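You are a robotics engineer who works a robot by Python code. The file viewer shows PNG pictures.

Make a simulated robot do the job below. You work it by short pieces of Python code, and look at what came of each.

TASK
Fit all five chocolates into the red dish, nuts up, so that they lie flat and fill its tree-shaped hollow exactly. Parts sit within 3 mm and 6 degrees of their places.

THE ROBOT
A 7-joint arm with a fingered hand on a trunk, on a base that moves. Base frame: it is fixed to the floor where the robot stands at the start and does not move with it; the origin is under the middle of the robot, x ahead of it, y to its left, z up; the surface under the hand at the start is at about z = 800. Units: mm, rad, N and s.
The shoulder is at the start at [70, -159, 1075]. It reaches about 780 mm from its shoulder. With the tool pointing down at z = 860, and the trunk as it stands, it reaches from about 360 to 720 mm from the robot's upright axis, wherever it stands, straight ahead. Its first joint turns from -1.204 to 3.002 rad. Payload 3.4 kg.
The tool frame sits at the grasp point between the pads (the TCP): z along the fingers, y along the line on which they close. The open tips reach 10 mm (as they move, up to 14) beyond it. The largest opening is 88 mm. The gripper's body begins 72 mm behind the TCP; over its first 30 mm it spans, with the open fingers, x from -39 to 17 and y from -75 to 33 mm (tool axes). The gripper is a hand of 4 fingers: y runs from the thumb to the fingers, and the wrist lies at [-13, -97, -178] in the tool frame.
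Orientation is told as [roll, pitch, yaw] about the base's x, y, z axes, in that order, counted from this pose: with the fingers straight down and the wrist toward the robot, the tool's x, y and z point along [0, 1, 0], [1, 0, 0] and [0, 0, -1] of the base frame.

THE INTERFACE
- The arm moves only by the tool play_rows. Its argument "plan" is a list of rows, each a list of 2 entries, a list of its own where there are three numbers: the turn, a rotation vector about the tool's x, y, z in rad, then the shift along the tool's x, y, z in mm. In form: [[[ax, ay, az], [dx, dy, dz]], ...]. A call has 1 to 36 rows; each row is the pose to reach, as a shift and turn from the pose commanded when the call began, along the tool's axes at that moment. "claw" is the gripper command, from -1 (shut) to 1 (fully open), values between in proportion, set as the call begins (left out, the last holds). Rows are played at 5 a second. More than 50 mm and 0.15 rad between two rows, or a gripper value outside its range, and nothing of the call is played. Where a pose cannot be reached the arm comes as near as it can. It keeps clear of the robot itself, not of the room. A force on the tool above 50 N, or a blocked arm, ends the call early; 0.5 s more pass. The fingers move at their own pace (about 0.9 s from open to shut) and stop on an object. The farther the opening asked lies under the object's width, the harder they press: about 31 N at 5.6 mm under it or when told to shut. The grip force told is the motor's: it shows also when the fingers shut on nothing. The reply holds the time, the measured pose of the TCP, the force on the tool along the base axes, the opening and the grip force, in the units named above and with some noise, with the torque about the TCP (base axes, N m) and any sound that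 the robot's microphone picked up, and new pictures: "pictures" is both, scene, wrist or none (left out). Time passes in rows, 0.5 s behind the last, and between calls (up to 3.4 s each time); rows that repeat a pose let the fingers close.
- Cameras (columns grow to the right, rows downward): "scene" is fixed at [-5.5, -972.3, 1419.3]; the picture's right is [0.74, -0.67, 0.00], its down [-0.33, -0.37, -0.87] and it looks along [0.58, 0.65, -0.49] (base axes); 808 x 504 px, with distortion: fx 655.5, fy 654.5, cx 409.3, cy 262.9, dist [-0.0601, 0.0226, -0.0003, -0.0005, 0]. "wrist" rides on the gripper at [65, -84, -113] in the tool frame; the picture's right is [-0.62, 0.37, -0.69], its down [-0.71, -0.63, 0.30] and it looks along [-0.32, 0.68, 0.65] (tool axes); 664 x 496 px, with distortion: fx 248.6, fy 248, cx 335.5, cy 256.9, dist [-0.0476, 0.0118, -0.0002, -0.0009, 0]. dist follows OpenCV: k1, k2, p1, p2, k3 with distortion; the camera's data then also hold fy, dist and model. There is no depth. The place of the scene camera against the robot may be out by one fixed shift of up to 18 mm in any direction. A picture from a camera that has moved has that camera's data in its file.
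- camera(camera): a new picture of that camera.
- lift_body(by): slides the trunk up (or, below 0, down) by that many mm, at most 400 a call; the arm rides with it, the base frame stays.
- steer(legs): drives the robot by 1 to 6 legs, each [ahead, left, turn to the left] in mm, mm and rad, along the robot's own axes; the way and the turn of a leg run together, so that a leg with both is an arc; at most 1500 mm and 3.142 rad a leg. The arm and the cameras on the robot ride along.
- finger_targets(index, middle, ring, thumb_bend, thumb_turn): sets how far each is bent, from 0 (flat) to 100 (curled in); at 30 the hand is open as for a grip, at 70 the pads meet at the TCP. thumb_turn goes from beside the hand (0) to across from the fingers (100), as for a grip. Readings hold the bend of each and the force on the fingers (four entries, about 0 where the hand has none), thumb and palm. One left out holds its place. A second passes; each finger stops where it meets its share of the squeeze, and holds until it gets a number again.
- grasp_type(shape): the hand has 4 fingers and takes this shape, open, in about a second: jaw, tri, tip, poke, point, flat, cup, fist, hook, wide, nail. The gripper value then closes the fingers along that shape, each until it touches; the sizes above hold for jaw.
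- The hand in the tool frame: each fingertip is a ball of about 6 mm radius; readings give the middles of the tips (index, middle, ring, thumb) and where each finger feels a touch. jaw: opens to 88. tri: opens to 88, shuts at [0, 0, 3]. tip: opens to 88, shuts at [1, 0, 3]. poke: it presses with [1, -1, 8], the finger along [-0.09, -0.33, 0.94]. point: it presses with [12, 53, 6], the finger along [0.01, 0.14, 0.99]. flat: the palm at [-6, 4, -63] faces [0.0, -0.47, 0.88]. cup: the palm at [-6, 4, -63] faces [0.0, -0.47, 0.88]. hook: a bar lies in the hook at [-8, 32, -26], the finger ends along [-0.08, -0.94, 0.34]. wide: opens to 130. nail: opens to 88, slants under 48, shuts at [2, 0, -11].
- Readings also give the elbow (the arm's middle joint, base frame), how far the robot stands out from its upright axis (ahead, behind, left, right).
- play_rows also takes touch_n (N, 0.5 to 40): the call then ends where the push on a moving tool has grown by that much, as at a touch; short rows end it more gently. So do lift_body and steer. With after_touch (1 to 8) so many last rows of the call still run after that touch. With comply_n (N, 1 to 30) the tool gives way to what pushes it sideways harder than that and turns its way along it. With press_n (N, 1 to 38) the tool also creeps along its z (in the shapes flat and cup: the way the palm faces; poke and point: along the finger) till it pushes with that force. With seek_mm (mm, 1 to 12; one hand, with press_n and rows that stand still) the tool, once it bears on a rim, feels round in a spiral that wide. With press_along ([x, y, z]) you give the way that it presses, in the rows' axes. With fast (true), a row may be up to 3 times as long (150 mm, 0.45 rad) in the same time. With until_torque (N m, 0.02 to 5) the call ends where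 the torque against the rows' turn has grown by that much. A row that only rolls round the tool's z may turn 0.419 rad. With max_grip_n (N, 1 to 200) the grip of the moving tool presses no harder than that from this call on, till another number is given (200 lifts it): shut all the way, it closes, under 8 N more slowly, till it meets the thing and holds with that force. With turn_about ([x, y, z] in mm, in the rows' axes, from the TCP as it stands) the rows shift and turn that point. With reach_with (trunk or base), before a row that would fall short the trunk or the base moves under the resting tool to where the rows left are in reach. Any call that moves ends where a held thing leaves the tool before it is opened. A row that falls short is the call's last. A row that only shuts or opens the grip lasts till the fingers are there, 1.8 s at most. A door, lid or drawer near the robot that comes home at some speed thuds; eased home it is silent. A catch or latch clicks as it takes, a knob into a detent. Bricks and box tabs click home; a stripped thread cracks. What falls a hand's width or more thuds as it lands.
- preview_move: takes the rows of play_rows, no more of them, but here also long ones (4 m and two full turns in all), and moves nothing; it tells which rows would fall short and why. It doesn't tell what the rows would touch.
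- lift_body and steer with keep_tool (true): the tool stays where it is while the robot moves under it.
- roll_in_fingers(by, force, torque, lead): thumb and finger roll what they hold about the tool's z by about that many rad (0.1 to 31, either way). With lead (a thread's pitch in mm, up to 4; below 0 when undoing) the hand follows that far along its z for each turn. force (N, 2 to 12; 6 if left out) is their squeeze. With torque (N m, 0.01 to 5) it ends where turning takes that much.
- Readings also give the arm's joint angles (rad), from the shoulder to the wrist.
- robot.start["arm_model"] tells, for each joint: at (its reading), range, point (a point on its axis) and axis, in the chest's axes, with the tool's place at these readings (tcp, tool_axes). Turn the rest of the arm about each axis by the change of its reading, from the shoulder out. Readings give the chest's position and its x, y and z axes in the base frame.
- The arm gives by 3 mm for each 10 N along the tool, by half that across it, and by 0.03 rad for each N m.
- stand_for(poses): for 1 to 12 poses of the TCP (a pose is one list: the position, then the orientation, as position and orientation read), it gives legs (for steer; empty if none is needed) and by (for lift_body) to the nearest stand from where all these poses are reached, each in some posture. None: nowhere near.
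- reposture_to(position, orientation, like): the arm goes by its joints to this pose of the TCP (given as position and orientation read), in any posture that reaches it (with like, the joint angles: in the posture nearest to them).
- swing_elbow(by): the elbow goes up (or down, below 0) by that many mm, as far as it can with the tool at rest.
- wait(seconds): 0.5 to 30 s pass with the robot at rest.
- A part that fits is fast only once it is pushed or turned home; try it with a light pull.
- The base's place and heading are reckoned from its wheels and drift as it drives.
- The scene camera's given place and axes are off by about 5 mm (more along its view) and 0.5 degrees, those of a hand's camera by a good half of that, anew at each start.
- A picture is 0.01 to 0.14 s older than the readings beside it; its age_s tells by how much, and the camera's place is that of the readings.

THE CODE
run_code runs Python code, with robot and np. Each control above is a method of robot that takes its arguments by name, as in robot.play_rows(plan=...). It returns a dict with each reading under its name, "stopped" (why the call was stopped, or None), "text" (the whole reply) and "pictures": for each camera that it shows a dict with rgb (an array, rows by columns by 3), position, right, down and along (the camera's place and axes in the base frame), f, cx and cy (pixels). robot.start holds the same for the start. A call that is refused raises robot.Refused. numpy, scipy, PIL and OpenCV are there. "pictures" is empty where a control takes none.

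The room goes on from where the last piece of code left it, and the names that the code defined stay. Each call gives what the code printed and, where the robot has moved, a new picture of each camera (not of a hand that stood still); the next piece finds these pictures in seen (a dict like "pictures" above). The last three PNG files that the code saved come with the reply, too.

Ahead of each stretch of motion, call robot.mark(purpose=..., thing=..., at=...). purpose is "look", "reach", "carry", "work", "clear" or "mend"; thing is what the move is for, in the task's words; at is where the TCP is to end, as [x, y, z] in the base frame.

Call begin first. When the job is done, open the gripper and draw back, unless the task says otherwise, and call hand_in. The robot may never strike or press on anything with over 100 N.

Request:
begin()

```text
The code runs in /workdir/runs/start0.
time: 0.0
position: [509.6, -119.9, 1127.4]
orientation: [0.002, 0.0, 0.0]
force: [0.8, 0.4, -0.3]
torque: [0.01, -0.01, 0.02]
gripper_width: 87.7
grasp_force: 0.0
shape: jaw
bend: [30.0, 30.0, 30.0, 30.0, 97.0]
finger forces: [0.0, 0.0, 0.0, 0.0, 0.0, 0.1]
fingertips: [[4.9, 48.6, 1.9], [-9.0, 50.3, 1.8], [-22.4, 49.6, -0.4], [-0.6, -50.3, 1.2]]
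joint angles: [2.735, 0.644, 0.805, 1.726, 1.951, 1.11, -2.311]
elbow: [182.1, -310.8, 1285.6]
trunk travel left (down, up): [-697.0, 143.0]
robot x, y, heading: [-0.3, 2.2, -0.002]
stands out: [574.0, 225.0, 226.0, 389.0]
chest position: [-0.5, -1.0, 1074.0]
chest axes: [[1.0, 0.0, -0.0004], [0.0, 1.0, 0.0012], [0.0004, -0.0012, 1.0]]
at 0 s; pictures: scene, wrist
```

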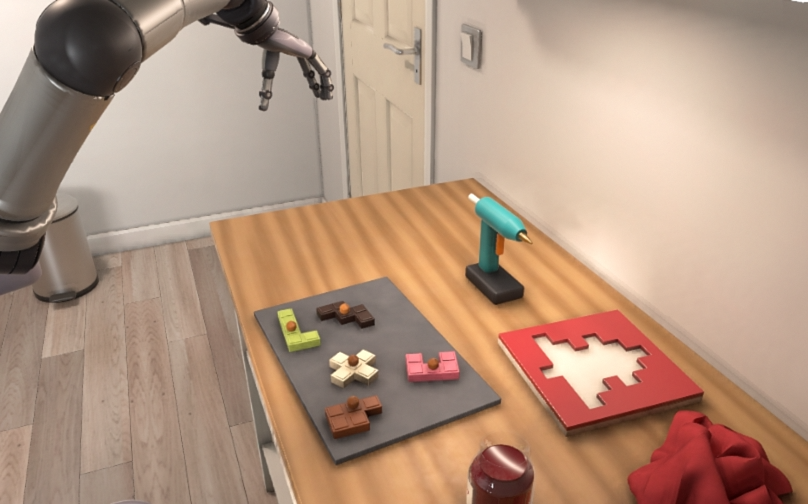

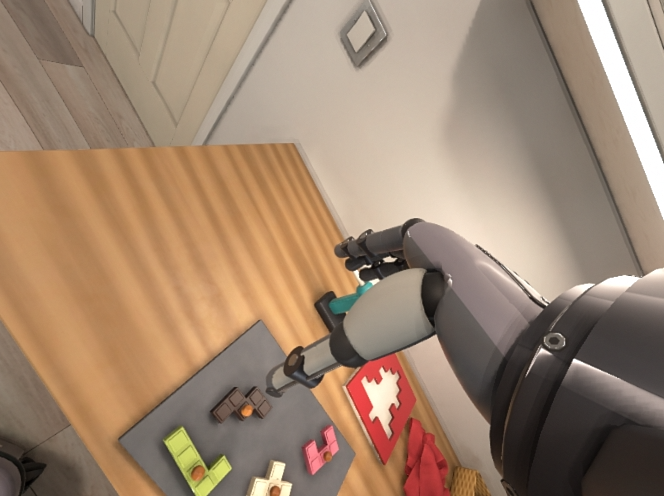

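```python
import cv2, os
from PIL import Image
s=robot.start
print(s.keys())
for k,p in s['pictures'].items():
    print(k,{kk:(vv if kk!='rgb' else vv.shape) for kk,vv in p.items()})
print(s['arm_model'])
print(s['text'])
def crop(img,x0,y0,x1,y1,k,name):
    c=cv2.resize(img[y0:y1,x0:x1],None,fx=k,fy=k,interpolation=cv2.INTER_CUBIC)
    Image.fromarray(c).save(name); return c
sc=s['pictures']['scene']['rgb']
crop(sc,250,270,510,470,5,'a.png')
crop(sc,490,300,710,440,6,'b.png')
crop(s['pictures']['wrist']['rgb'],110,310,440,496,4,'c.png')
```

```text
dict_keys(['stopped', 'text', 'time', 'position', 'orientation', 'force', 'torque', 'gripper_width', 'grasp_force', 'shape', 'bend', 'finger forces', 'fingertips', 'joint angles', 'elbow', 'trunk travel left (down, up)', 'robot x, y, heading', 'stands out', 'chest position', 'chest axes', 'pictures', 'arm_model'])
scene {'position': array([  -5.5, -972.3, 1419.3]), 'right': array([ 0.7437, -0.6686,  0.    ]), 'down': array([-0.3295, -0.3665, -0.8701]), 'along': array([ 0.5817,  0.6471, -0.4928]), 'f': 655.5, 'cx': 409.3, 'cy': 262.9, 'fy': 654.5, 'dist': array([-0.0601,  0.0226, -0.0003, -0.0005,  0.    ]), 'model': 'radial', 'age_s': 0.037, 'rgb': (504, 808, 3)}
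wrist {'position': array([ 425.9,  -53.4, 1242.7]), 'right': array([ 0.3675, -0.6211,  0.6922]), 'down': array([-0.6306, -0.7135, -0.3054]), 'along': array([ 0.6836, -0.3243, -0.6538]), 'f': 248.6, 'cx': 335.5, 'cy': 256.9, 'fy': 248.0, 'dist': array([-0.0476,  0.0118, -0.0002, -0.0009,  0.    ]), 'model': 'radial', 'age_s': 0.034, 'rgb': (496, 664, 3)}
{'at': [2.73476, 0.64385, 0.80495, 1.72543, 1.95058, 1.11038, -2.31029], 'range': [[-1.15192, 2.96706], [-0.40143, 2.56563], [-2.56563, 2.56563], [0.03491, 2.51327], [-2.86234, 2.86234], [-2.00713, 2.00713], [-3.00197, 3.00197]], 'point': [[69.5, -90.9, 0.4], [69.5, -157.5, 0.5], [96.1, -207.8, 62.2], [181.0, -308.7, 209.7], [263.6, -261.2, 231.7], [412.6, -129.6, 233.3], [445.7, -129.7, 189.4]], 'axis': [[0.0, -1.0, 0.0012], [0.9186, -0.0005, -0.3952], [0.3161, -0.5994, 0.7354], [-0.4976, 0.5552, 0.6664], [0.7495, 0.662, 0.0081], [-0.5901, 0.6734, -0.4453], [0.6019, -0.0006, -0.7986]], 'slides': [False, False, False, False, False, False, False], 'tcp': [509.5, -117.2, 55.5], 'tool_axes': [[-0.0001, 1.0, -0.0009], [1.0, 0.0001, 0.0001], [0.0001, -0.0009, -1.0]]}
time: 0.0
position: [509.6, -119.9, 1127.4]
orientation: [0.002, 0.0, 0.0]
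force: [0.8, 0.4, -0.3]
torque: [0.01, -0.01, 0.02]
gripper_width: 87.7
grasp_force: 0.0
shape: jaw
bend: [30.0, 30.0, 30.0, 30.0, 97.0]
finger forces: [0.0, 0.0, 0.0, 0.0, 0.0, 0.1]
fingertips: [[4.9, 48.6, 1.9], [-9.0, 50.3, 1.8], [-22.4, 49.6, -0.4], [-0.6, -50.3, 1.2]]
joint angles: [2.735, 0.644, 0.805, 1.726, 1.951, 1.11, -2.311]
elbow: [182.1, -310.8, 1285.6]
trunk travel left (down, up): [-697.0, 143.0]
robot x, y, heading: [-0.3, 2.2, -0.002]
stands out: [574.0, 225.0, 226.0, 389.0]
chest position: [-0.5, -1.0, 1074.0]
chest axes: [[1.0, 0.0, -0.0004], [0.0, 1.0, 0.0012], [0.0004, -0.0012, 1.0]]
at 0 s; pictures: a.png, b.png, c.png
```

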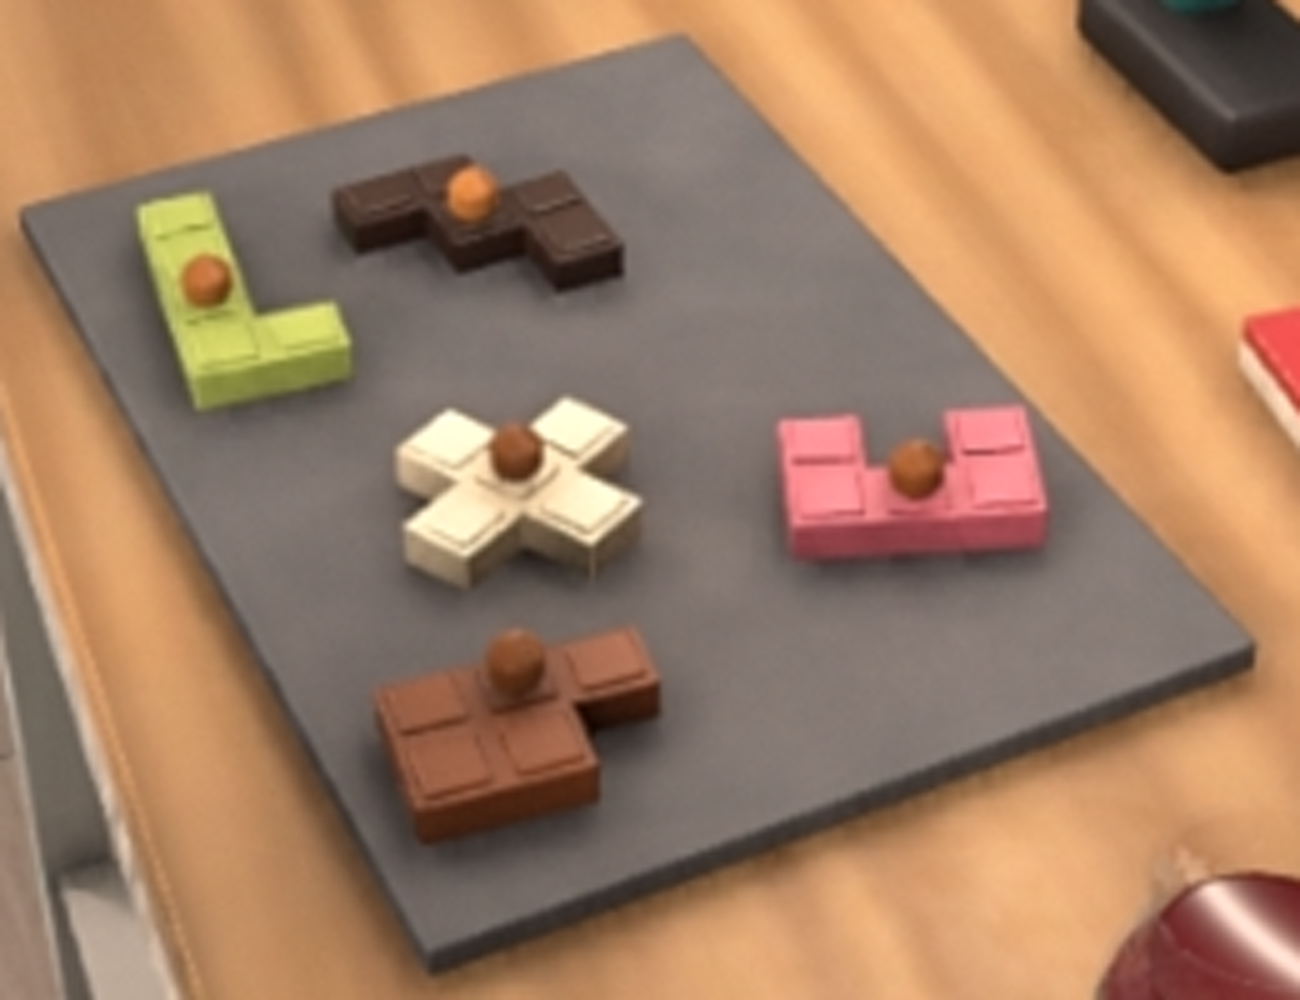

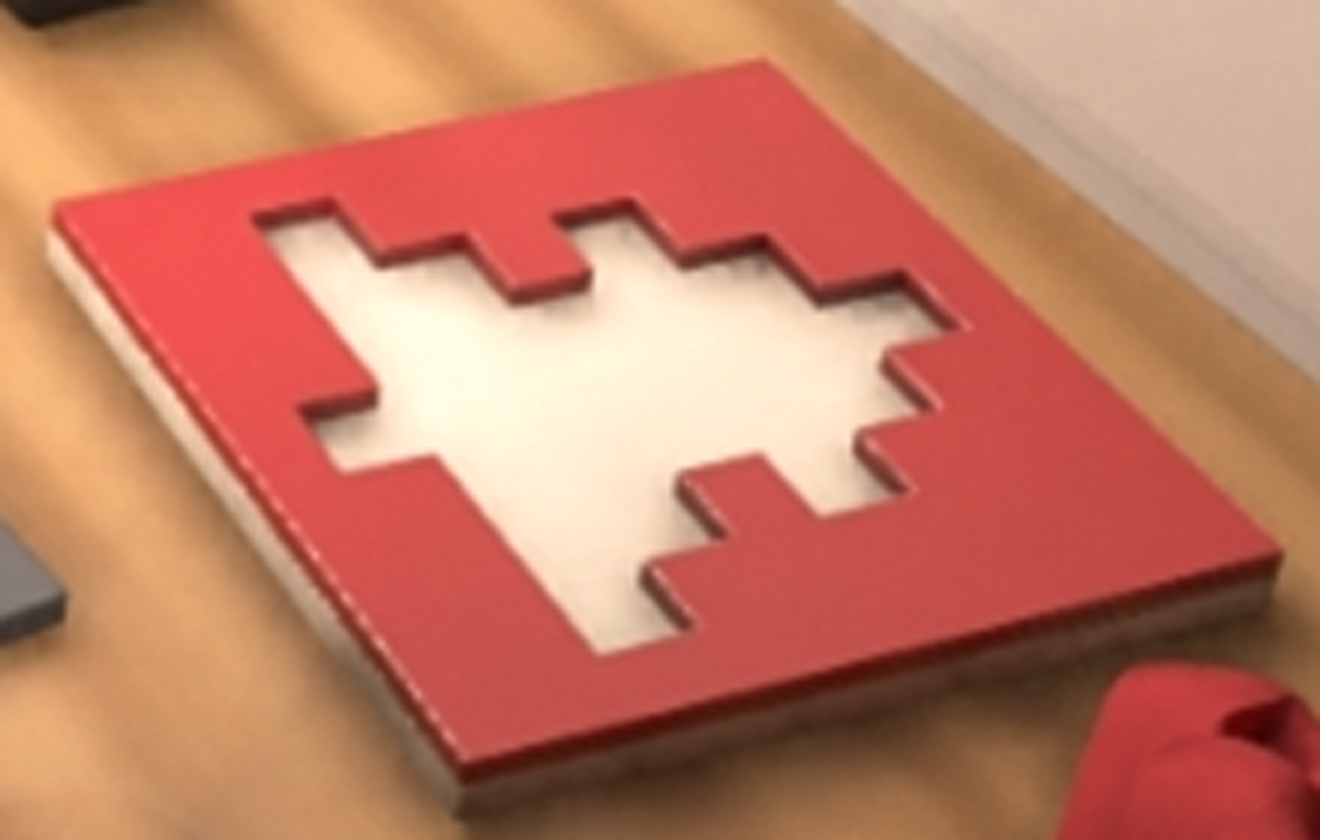

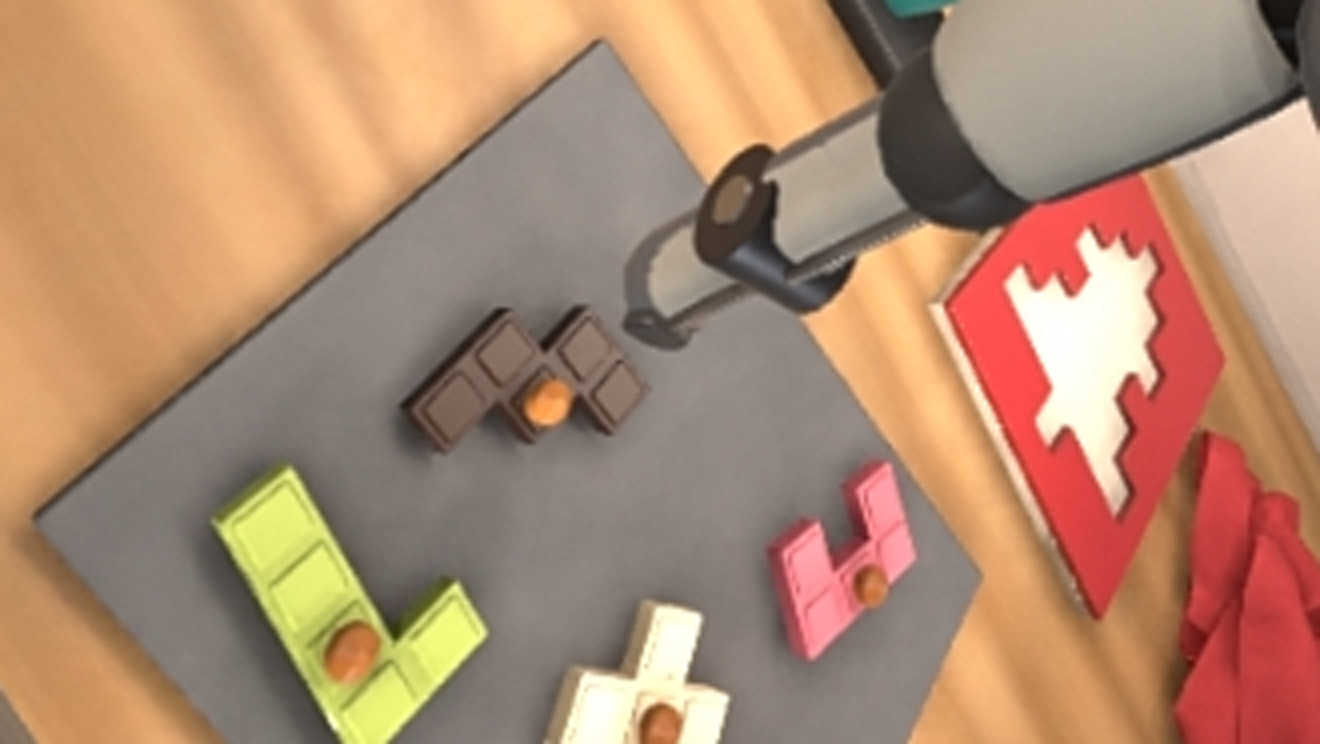

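```python
def avgpic(cam,n=8):
    ps=[robot.camera(camera=cam)['pictures'][cam] for _ in range(n)]
    p=dict(ps[-1]); p['rgbf']=np.mean([q['rgb'].astype(np.float32) for q in ps],0); p['rgb']=np.clip(p['rgbf']+.5,0,255).astype(np.uint8)
    for k in ['position','right','down','along']:
        p[k]=np.mean([q[k] for q in ps],0)
    return p,ps
S0,ps=avgpic('scene'); W0,pw=avgpic('wrist')
print([q['position'] for q in ps][:3],[q['position'] for q in pw])
from scipy.spatial.transform import Rotation as Rot
def camR(p):
    R=np.array([p['right'],p['down'],p['along']]); U,_,V=np.linalg.svd(R); return U@V
def Kof(p): return np.array([[p['f'],0,p['cx']],[0,p['fy'],p['cy']],[0,0,1.]])
def proj(p,X):
    X=np.asarray(X,float); sh=X.shape[:-1]
    c=(X.reshape(-1,3)-p['position'])@camR(p).T
    x=c[:,0]/c[:,2]; y=c[:,1]/c[:,2]; k1,k2,p1,p2,k3=p['dist']; r2=x*x+y*y
    d=1+k1*r2+k2*r2*r2+k3*r2**3
    xd=x*d+2*p1*x*y+p2*(r2+2*x*x); yd=y*d+p1*(r2+2*y*y)+2*p2*x*y
    return np.stack([p['f']*xd+p['cx'],p['fy']*yd+p['cy']],-1).reshape(sh+(2,))
def ray(p,uv):
    uv=np.asarray(uv,float).reshape(-1,1,2)
    n=cv2.undistortPointsIter(uv,Kof(p),np.array(p['dist']),None,None,(cv2.TERM_CRITERIA_COUNT|cv2.TERM_CRITERIA_EPS,50,1e-9)).reshape(-1,2)
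    d=np.c_[n,np.ones(len(n))]@camR(p); return d/np.linalg.norm(d,axis=1)[:,None]
def onz(p,uv,z):
    d=ray(p,uv); t=(z-p['position'][2])/d[:,2]; return p['position']+d*t[:,None]
def tri(ps,uvs):
    A=np.zeros((3,3)); b=np.zeros(3); L=[]
    for p,uv in zip(ps,uvs):
        d=ray(p,uv)[0]; M=np.eye(3)-np.outer(d,d); A+=M; b+=M@p['position']; L.append((M,p['position']))
    X=np.linalg.solve(A,b); return X,[np.linalg.norm(M@(X-o)) for M,o in L]
def ortho(p,z,x0,x1,y0,y1,k=3):
    # up = +x, left = +y
    xs=x1-(np.arange(int((x1-x0)*k))+.5)/k; ys=y1-(np.arange(int((y1-y0)*k))+.5)/k
    Y,X=np.meshgrid(ys,xs); uv=proj(p,np.stack([X,Y,np.full_like(X,z)],-1)).astype(np.float32)
    return cv2.remap(p['rgb'],uv[...,0],uv[...,1],cv2.INTER_CUBIC)
# coarse triangulation
def sA(x,y): return (250+(x+.5)/5-.5,270+(y+.5)/5-.5)
def sB(x,y): return (490+(x+.5)/6-.5,300+(y+.5)/6-.5)
def wC(x,y): return (110+(x+.5)/4-.5,310+(y+.5)/4-.5)
pairs={'nutL':(sA(206,280),wC(351,651)),'nutW':(sA(473,193),wC(547,402)),'nutU':(sA(916,467),wC(871,587)),'nutX':(sA(517,450),wC(660,725)),
'sl1':(sA(20,212),wC(35,517)),'sl2':(sA(680,33),wC(602,40)),'sl3':(sA(1255,645),wC(982,574)),
'd1':(sB(55,203),wC(945,303)),'d2':(sB(466,765),wC(1102,616)),'d3':(sB(1283,550),wC(1226,361))}
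for k,(a,b) in pairs.items(): print(k,*tri([S0,W0],[a,b]))
Image.fromarray(ortho(S0,815,330,850,-560,-60,2.5)).save('a.png')
Image.fromarray(ortho(W0,815,330,850,-560,-60,2.5)).save('b.png')
```

```text
[array([  -5.5, -972.3, 1419.3]), array([  -5.5, -972.3, 1419.3]), array([  -5.5, -972.3, 1419.3])] [array([ 425.9,  -53.4, 1242.7]), array([ 425.9,  -53.4, 1242.7]), array([ 425.9,  -53.4, 1242.7]), array([ 425.9,  -53.4, 1242.7]), array([ 425.9,  -53.4, 1242.7]), array([ 425.9,  -53.4, 1242.7]), array([ 425.9,  -53.4, 1242.7]), array([ 425.9,  -53.4, 1242.7])]
nutL [ 402.27064667 -239.5387451   844.43119325] [np.float64(6.523543822825834), np.float64(6.523543822825861)]
nutW [ 488.76385972 -256.57579937  843.9721641 ] [np.float64(8.916224913035288), np.float64(8.916224913035322)]
nutU [ 499.43814426 -448.21815496  839.66666111] [np.float64(9.405138011528507), np.float64(9.405138011528528)]
nutX [ 422.87740673 -366.25261658  840.72248293] [np.float64(7.464402470438053), np.float64(7.464402470438109)]
sl1 [ 393.93516214 -140.04659028  824.36483304] [np.float64(5.6485462883131685), np.float64(5.648546288313185)]
sl2 [ 620.3518274  -199.70255202  822.68379806] [np.float64(11.114993337040412), np.float64(11.114993337040335)]
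sl3 [ 536.05975162 -544.96945897  814.87948091] [np.float64(9.303879666859249), np.float64(9.303879666859157)]
d1 [ 635.49267933 -451.10595639  823.10253423] [np.float64(12.173605067267632), np.float64(12.17360506726745)]
d2 [ 552.43242349 -643.82452594  821.32910916] [np.float64(8.858566657187042), np.float64(8.858566657187044)]
d3 [ 742.55736053 -731.55536143  821.63571618] [np.float64(11.869514329546378), np.float64(11.86951432954653)]
at 0 s; pictures: a.png, b.png
```

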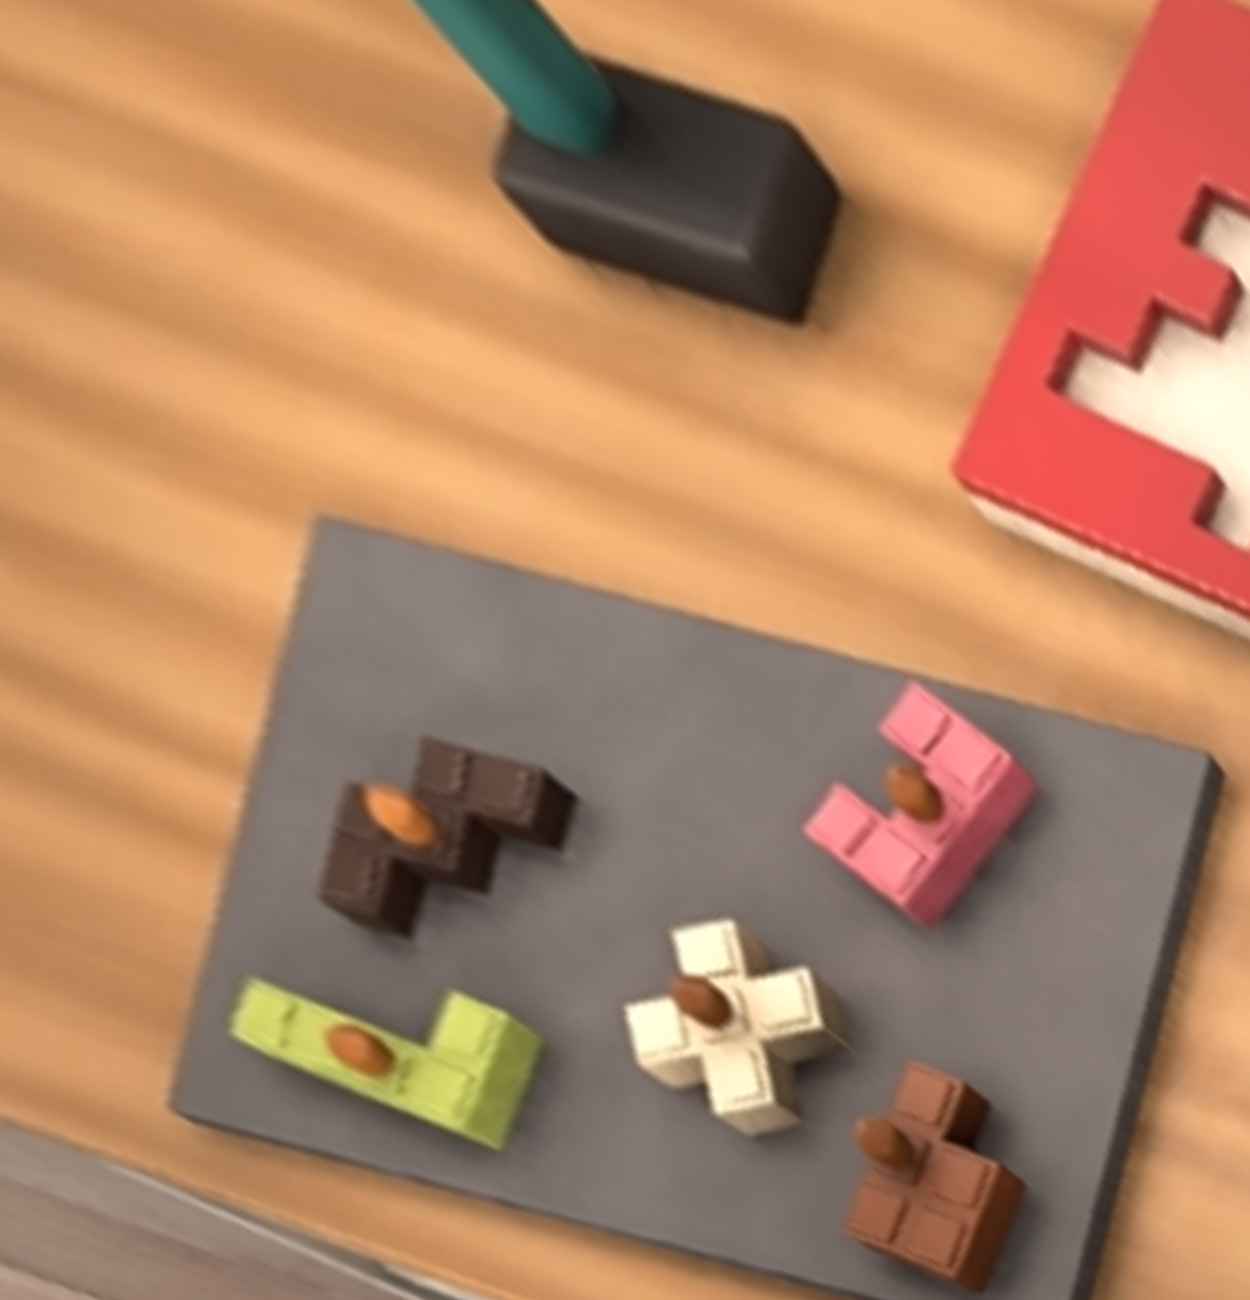

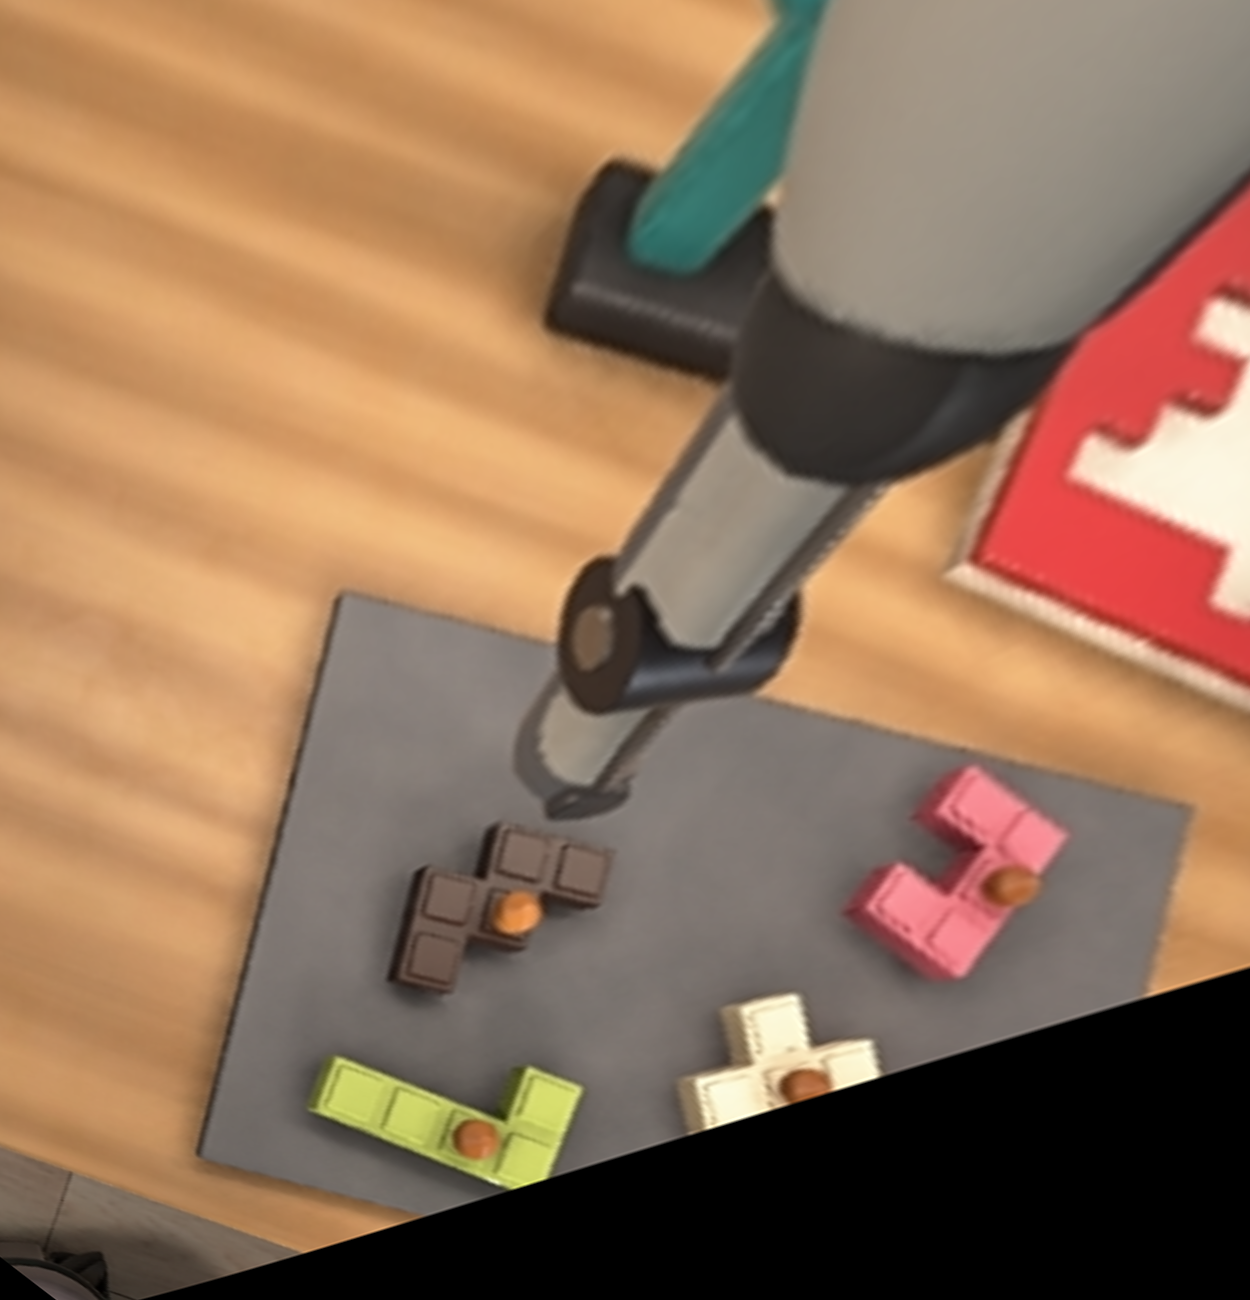

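```python
tree=[(0,0)]+[(u,v) for v,h in zip(range(1,7),[3,2,1,2,1,0]) for u in range(-h,h+1)]
# cells relative to the nut cell, (right, up) seen from above
PC={'L':[(-2,0),(-1,0),(0,0),(1,0),(1,1)],'W':[(-1,-1),(-1,0),(0,0),(0,1),(1,1)],'U':[(-1,1),(-1,0),(0,0),(1,0),(1,1)],
    'X':[(0,0),(1,0),(-1,0),(0,1),(0,-1)],'P':[(-1,0),(0,0),(1,0),(-1,-1),(0,-1)]}
def rotc(c,k):
    for _ in range(k): c=[(-b,a) for a,b in c]
    return c
sols=[]
def solve(rem,names,cur):
    if not names: sols.append(dict(cur)); return
    n=names[0]
    for k in range(1 if n=='X' else 4):
        for t in rem:
            cs={(a+t[0],b+t[1]) for a,b in rotc(PC[n],k)}
            if cs<=rem: solve(rem-cs,names[1:],cur+[(n,(t,k))])
solve(set(tree),list(PC),[])
for so in sols:
    print(so); g={}
    for n,(t,k) in so.items():
        for a,b in rotc(PC[n],k): g[(a+t[0],b+t[1])]=n if (a,b)==(0,0) else n.lower()
    for v in range(6,-1,-1): print(' '.join(g.get((u,v),'.') for u in range(-3,4)))
Image.fromarray(ortho(S0,812,150,1050,-1000,150,1.1)).save('a.png')
crop(S0['rgb'],270,295,390,365,10,'b.png');crop(S0['rgb'],315,340,470,445,8,'c.png')
```

```text
{'L': ((1, 1), 2), 'W': ((-1, 3), 3), 'U': ((1, 3), 3), 'X': ((0, 5), 0), 'P': ((-2, 1), 2)}
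. . . x . . .
. . x X x . .
. w w x u u .
. . W w U . .
. p p w u u .
p P p l L l l
. . . l . . .
at 0 s; pictures: a.png, b.png, c.png
```

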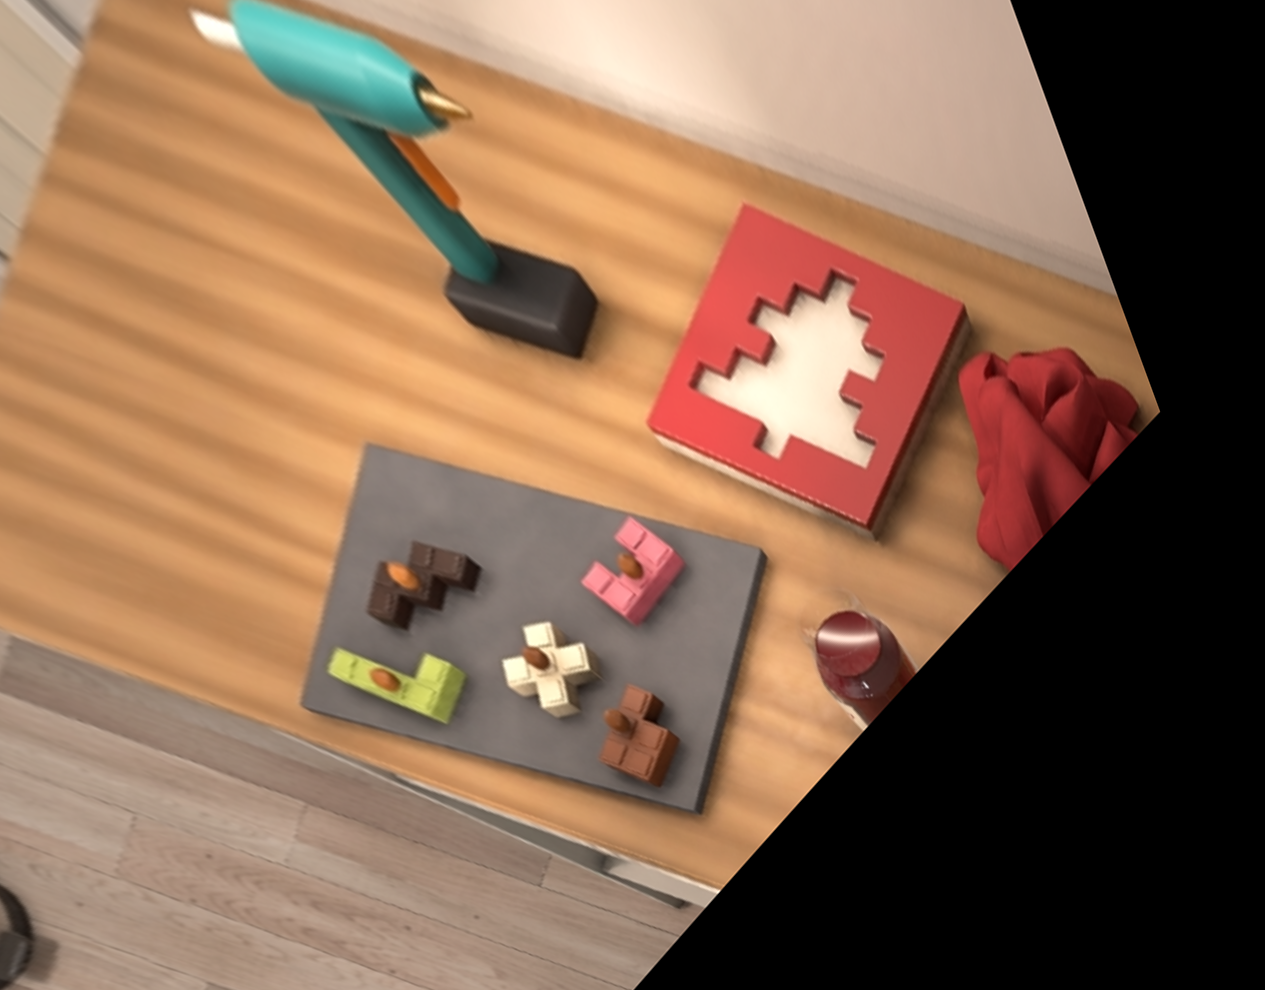

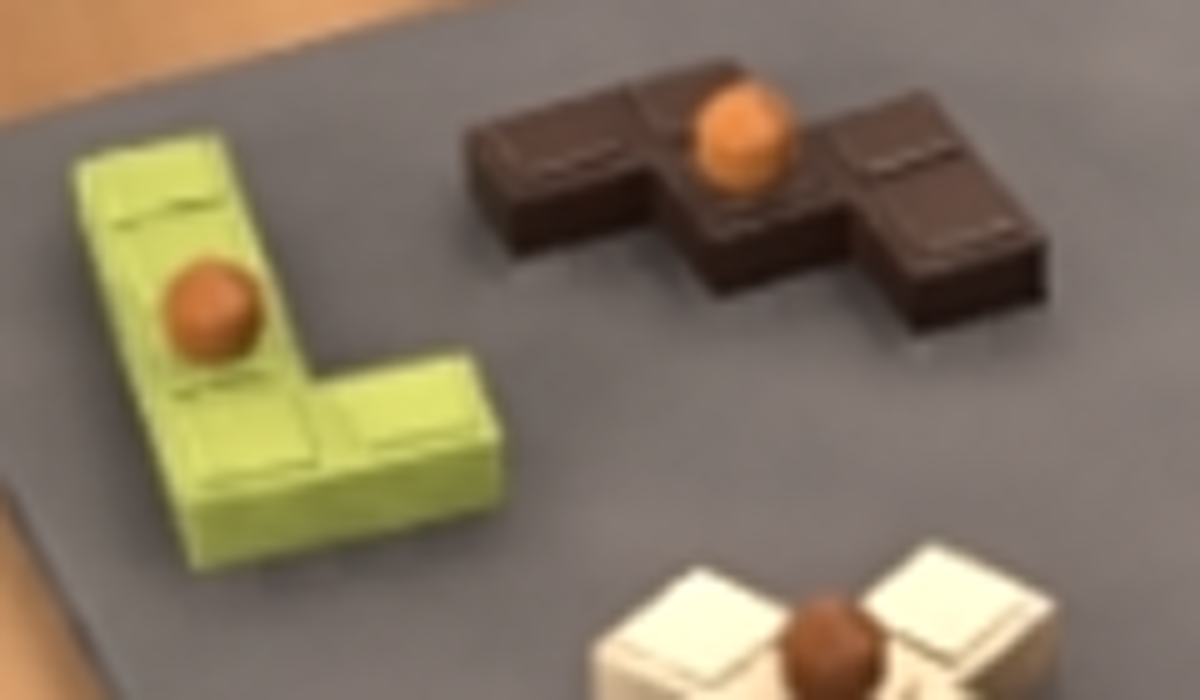

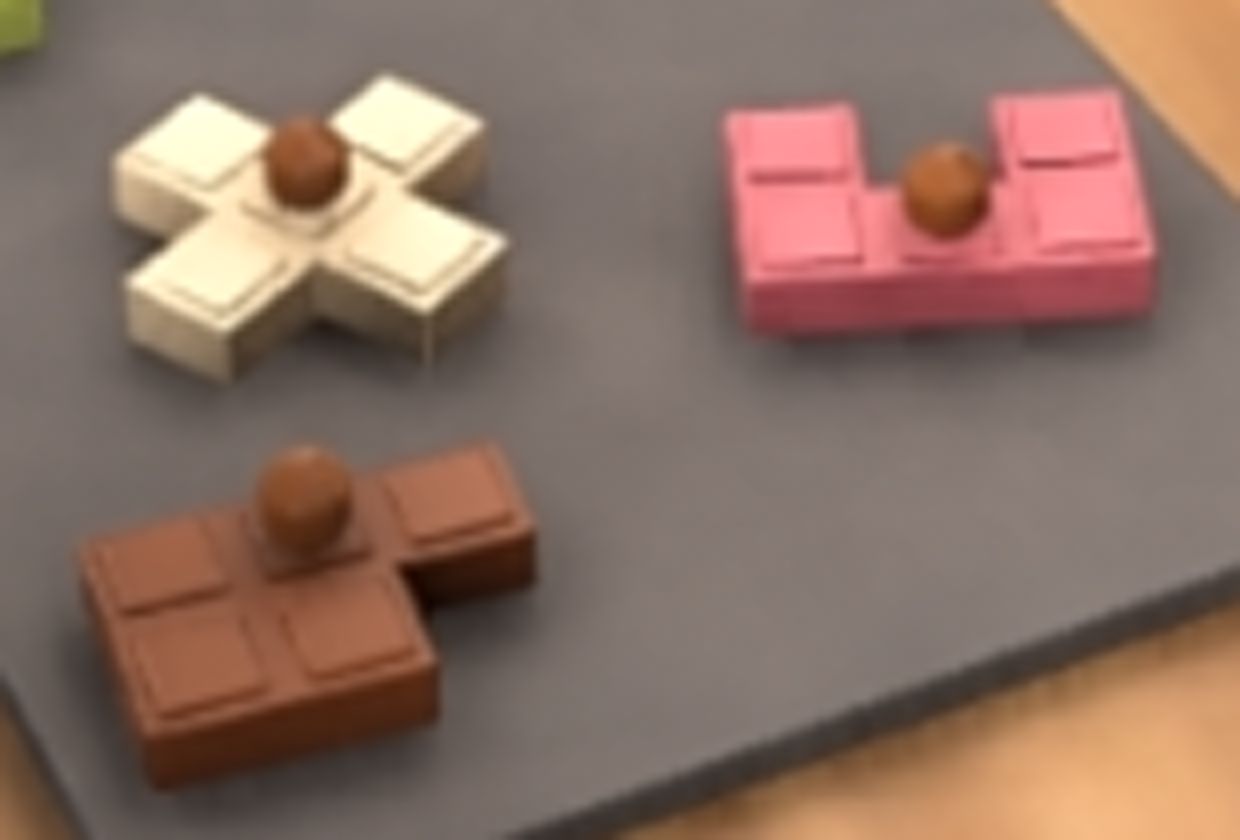

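```python
from scipy.optimize import least_squares
def cb(x,y): return (270+(x+.5)/10-.5,295+(y+.5)/10-.5)
def cc(x,y): return (315+(x+.5)/8-.5,340+(y+.5)/8-.5)
obsS={'L':[((-2.5,-.5,1),cb(74,160)),((-2.5,.5,1),cb(217,131)),((.5,.5,1),cb(312,380)),((.5,1.5,1),cb(470,351)),((1.5,1.5,1),cb(501,435)),((1.5,-.5,1),cb(188,497)),((1.5,-.5,0),cb(196,572)),((1.5,1.5,0),cb(503,503))],
'W':[((-1.5,-1.5,1),cb(463,131)),((-1.5,.5,1),cb(733,58)),((-.5,1.5,1),cb(922,90)),((1.5,1.5,1),cb(1047,236)),((1.5,.5,1),cb(908,275)),((.5,-.5,1),cb(707,240)),((-.5,-1.5,1),cb(508,200)),((1.5,.5,0),cb(915,332)),((.5,-.5,0),cb(716,296)),((-.5,-1.5,0),cb(514,256)),((1.5,1.5,0),cb(1047,298))],
'U':[((-1.5,1.5,1),cc(725,110)),((-.5,1.5,1),cc(853,102)),((.5,1.5,1),cc(991,95)),((1.5,1.5,1),cc(1118,89)),((1.5,-.5,1),cc(1157,252)),((-1.5,-.5,1),cc(745,279)),((-1.5,-.5,0),cc(750,337)),((1.5,-.5,0),cc(1155,311))],
'X':[((-.5,1.5,1),cc(388,73)),((.5,1.5,1),cc(487,124)),((1.5,.5,1),cc(510,242)),((1.5,-.5,1),cc(430,312)),((.5,-1.5,1),cc(226,324)),((-.5,-1.5,1),cc(123,285)),((-1.5,-.5,1),cc(112,160)),((-1.5,.5,1),cc(200,92)),((1.5,-.5,0),cc(428,366)),((.5,-1.5,0),cc(230,381))],
'P':[((-1.5,.5,1),cc(78,545)),((1.5,.5,1),cc(493,441)),((1.5,-.5,1),cc(538,530)),((.5,-1.5,1),cc(437,660)),((-1.5,-1.5,1),cc(143,735)),((-1.5,-1.5,0),cc(155,790)),((.5,-1.5,0),cc(438,718))],
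'D':[((u,v,1),sB(x,y)) for u,v,x,y in [(-3.5,.5,249,216),(-3.5,1.5,334,198),(-2.5,1.5,377,252),(-2.5,2.5,466,234),(-1.5,2.5,509,290),(-1.5,3.5,590,268),(-2.5,3.5,550,215),(-2.5,4.5,634,198),(-1.5,4.5,680,252),(-1.5,5.5,766,234),(-.5,5.5,817,290),(-.5,6.5,903,270),(.5,6.5,965,328),(.5,5.5,882,349),(1.5,5.5,940,407),(1.5,4.5,855,430),(2.5,4.5,912,492),(2.5,3.5,822,517),(1.5,3.5,765,454),(1.5,2.5,677,475),(2.5,2.5,728,540),(2.5,1.5,641,565),(3.5,1.5,695,630),(3.5,.5,600,656),(.5,.5,437,455),(.5,-.5,343,474),(-.5,-.5,295,405),(-.5,.5,377,387)]]}
obsW={'L':[((-2.5,-.5,1),wC(220,527)),((-2.5,.5,1),wC(292,472)),((1.5,1.5,1),wC(488,632)),((.5,1.5,1),wC(457,583))],
'W':[((-1.5,-1.5,1),wC(410,412)),((-.5,-1.5,1),wC(445,453)),((1.5,.5,1),wC(612,436)),((1.5,1.5,1),wC(648,388))],
'U':[((-1.5,-.5,1),wC(811,660)),((1.5,-.5,1),wC(917,559)),((1.5,1.5,1),wC(891,465))],
'D':[((-3.5,.5,1),wC(1003,281)),((3.5,.5,1),wC(1120,520)),((.5,-.5,1),wC(1050,452)),((-2.5,3.5,1),wC(1075,238))]}
def outline(cells):
    E={}
    for a,b in cells:
        for (da,db),p,q in [((0,-1),(-.5,-.5),(.5,-.5)),((1,0),(.5,-.5),(.5,.5)),((0,1),(.5,.5),(-.5,.5)),((-1,0),(-.5,.5),(-.5,-.5))]:
            if (a+da,b+db) not in cells: E[(a+p[0],b+p[1])]=(a+q[0],b+q[1])
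    p=min(E); P=[p]
    while E[P[-1]]!=p: P.append(E[P[-1]])
    P=np.array(P); d1=P-np.roll(P,1,0); d2=np.roll(P,-1,0)-P
    keep=np.abs(d1-d2).sum(1)>0
    n=np.c_[d1[:,1],-d1[:,0]]+np.c_[d2[:,1],-d2[:,0]]
    return P[keep],n[keep]   # ccw corners, outward offset dirs
OUT={n:outline(c) for n,c in PC.items()}; OUT['D']=outline(tree)
def R2(a): return np.array([[np.cos(a),-np.sin(a)],[np.sin(a),np.cos(a)]])
def adjcam(p,d):
    q=dict(p); R=camR(p)@Rot.from_rotvec(d[3:6]).as_matrix().T
    q['position']=p['position']+d[:3]; q['right'],q['down'],q['along']=R; return q
names=['L','W','U','X','P','D']
# pose angle = direction of the piece's "right" axis in the base frame
x0=np.r_[[400,-240,np.radians(-113)],[488,-256,np.radians(-102)],[499,-448,np.radians(-40)],[422,-366,np.radians(-81)],[360,-440,np.radians(-22)],[610,-560,np.radians(-114)],24,.5,.5,810,13,815,np.zeros(12)]
def res(x):
    c,g,gd,zs,h,zd=x[18:24]; cs=adjcam(S0,x[24:30]); cw=adjcam(W0,x[30:36]); r=[]
    for cam,obs in ((cs,obsS),(cw,obsW)):
        for n,L in obs.items():
            i=names.index(n); P,N=OUT[n]
            for (u,v,t),uv in L:
                j=np.argmin(np.abs(P-[u,v]).sum(1)); l=P[j]*c+N[j]*(gd if n=='D' else -g)
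                X=np.r_[x[3*i:3*i+2]+R2(x[3*i+2])@l, zd if n=='D' else zs+h*t]
                r+=list((proj(cam,X)-uv)/.35)
    r+=list(x[24:27]/10)+list(x[27:30]/.006)+list(x[30:33]/2)+list(x[33:36]/.004)
    return np.array(r)
f=least_squares(res,x0,loss='soft_l1'); x=f.x; np.set_printoptions(precision=3,suppress=True,linewidth=160)
for i,n in enumerate(names): print(n,x[3*i:3*i+2],np.degrees(x[3*i+2]))
print(x[18:24],x[24:30],x[30:36],np.sqrt(np.mean(f.fun**2)))
print(np.sqrt(np.diag(np.linalg.inv(f.jac.T@f.jac))))
xb=x.copy()
rs=[robot.camera(camera='wrist') for _ in range(4)]
print(rs[0]['text']); print([r.get('position') for r in rs])
```

```text
L [ 393.629 -245.204] -111.38508429181363
W [ 482.149 -260.869] -104.42079130525637
U [ 492.18  -453.899] -36.71104370407232
X [ 413.607 -374.315] -77.38577765971024
P [ 361.026 -442.635] -21.605016506048475
D [ 617.074 -563.572] -113.55648744307062
[ 24.127   0.693   0.532 805.131  12.054 809.413] [ -0.716  -1.18  -18.187  -0.003   0.008   0.01 ] [ 0.029  0.047  0.356  0.002  0.001 -0.003] 1.005360681134487
[2.594 2.735 0.006 2.771 2.859 0.007 3.161 4.313 0.008 2.815 3.627 0.008 2.962 4.185 0.009 4.042 5.405 0.005 0.257 0.105 0.163 5.584 0.336 5.647 6.447 9.406
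 4.34  0.002 0.003 0.005 1.977 1.996 2.043 0.004 0.004 0.005]
taken
[None, None, None, None]
at 0 s; pictures: none, as the robot has not moved
```

```python
cs=adjcam(S0,xb[24:30]); cw=adjcam(W0,xb[30:36])
for k in ['nutL','nutW','nutU','nutX']: print(k,*tri([cs,cw],pairs[k]))
print('edge',onz(cs,[(211,223),(240,315),(298,503),(473,179),(808,445)],800))
print('edge w',onz(cw,[(0,152),(297,143),(5,325),(110,490)],800))
print('gun',onz(cs,[(466,275),(494,305),(523,297)],800), tri([cs,cw],[(470,196),(360,268)]))
for z in (900,930,960,1000): print('jar',z,onz(cs,[(502,462)],z))
Image.fromarray(cv2.resize(S0['rgb'],None,fx=2,fy=2,interpolation=cv2.INTER_CUBIC)).save('a.png')
Image.fromarray(cv2.resize(W0['rgb'],None,fx=2,fy=2,interpolation=cv2.INTER_CUBIC)).save('b.png')
crop(S0['rgb'],420,420,600,504,6,'c.png')
```

```text
nutL [ 393.853 -244.588  824.713] [np.float64(0.024727944457197018), np.float64(0.024727944457200193)]
nutW [ 482.192 -260.675  825.006] [np.float64(0.20281937959792862), np.float64(0.20281937959779484)]
nutU [ 491.84  -453.852  825.523] [np.float64(0.43102270969510564), np.float64(0.43102270969518086)]
nutX [ 414.506 -373.06   824.746] [np.float64(0.020395097497423877), np.float64(0.02039509749749034)]
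edge [[ 485.504  209.399  800.   ]
 [ 365.063 -133.135  800.   ]
 [ 228.347 -513.575  800.   ]
 [1057.728    9.152  800.   ]
 [ 751.674 -866.788  800.   ]]
edge w [[ 557.621  204.411  800.   ]
 [1080.468   19.745  800.   ]
 [ 423.09    34.381  800.   ]
 [ 346.06  -172.645  800.   ]]
gun [[ 728.701 -288.752  800.   ]
 [ 694.065 -387.178  800.   ]
 [ 748.638 -403.417  800.   ]] (array([ 764.963, -260.446,  939.161]), [np.float64(6.376437066227377), np.float64(6.376437066227528)])
jar 900 [[ 371.266 -683.242  900.   ]]
jar 930 [[ 348.668 -700.617  930.   ]]
jar 960 [[ 326.069 -717.993  960.   ]]
jar 1000 [[ 295.938 -741.161 1000.   ]]
at 0 s; pictures: a.png, b.png, c.png
```

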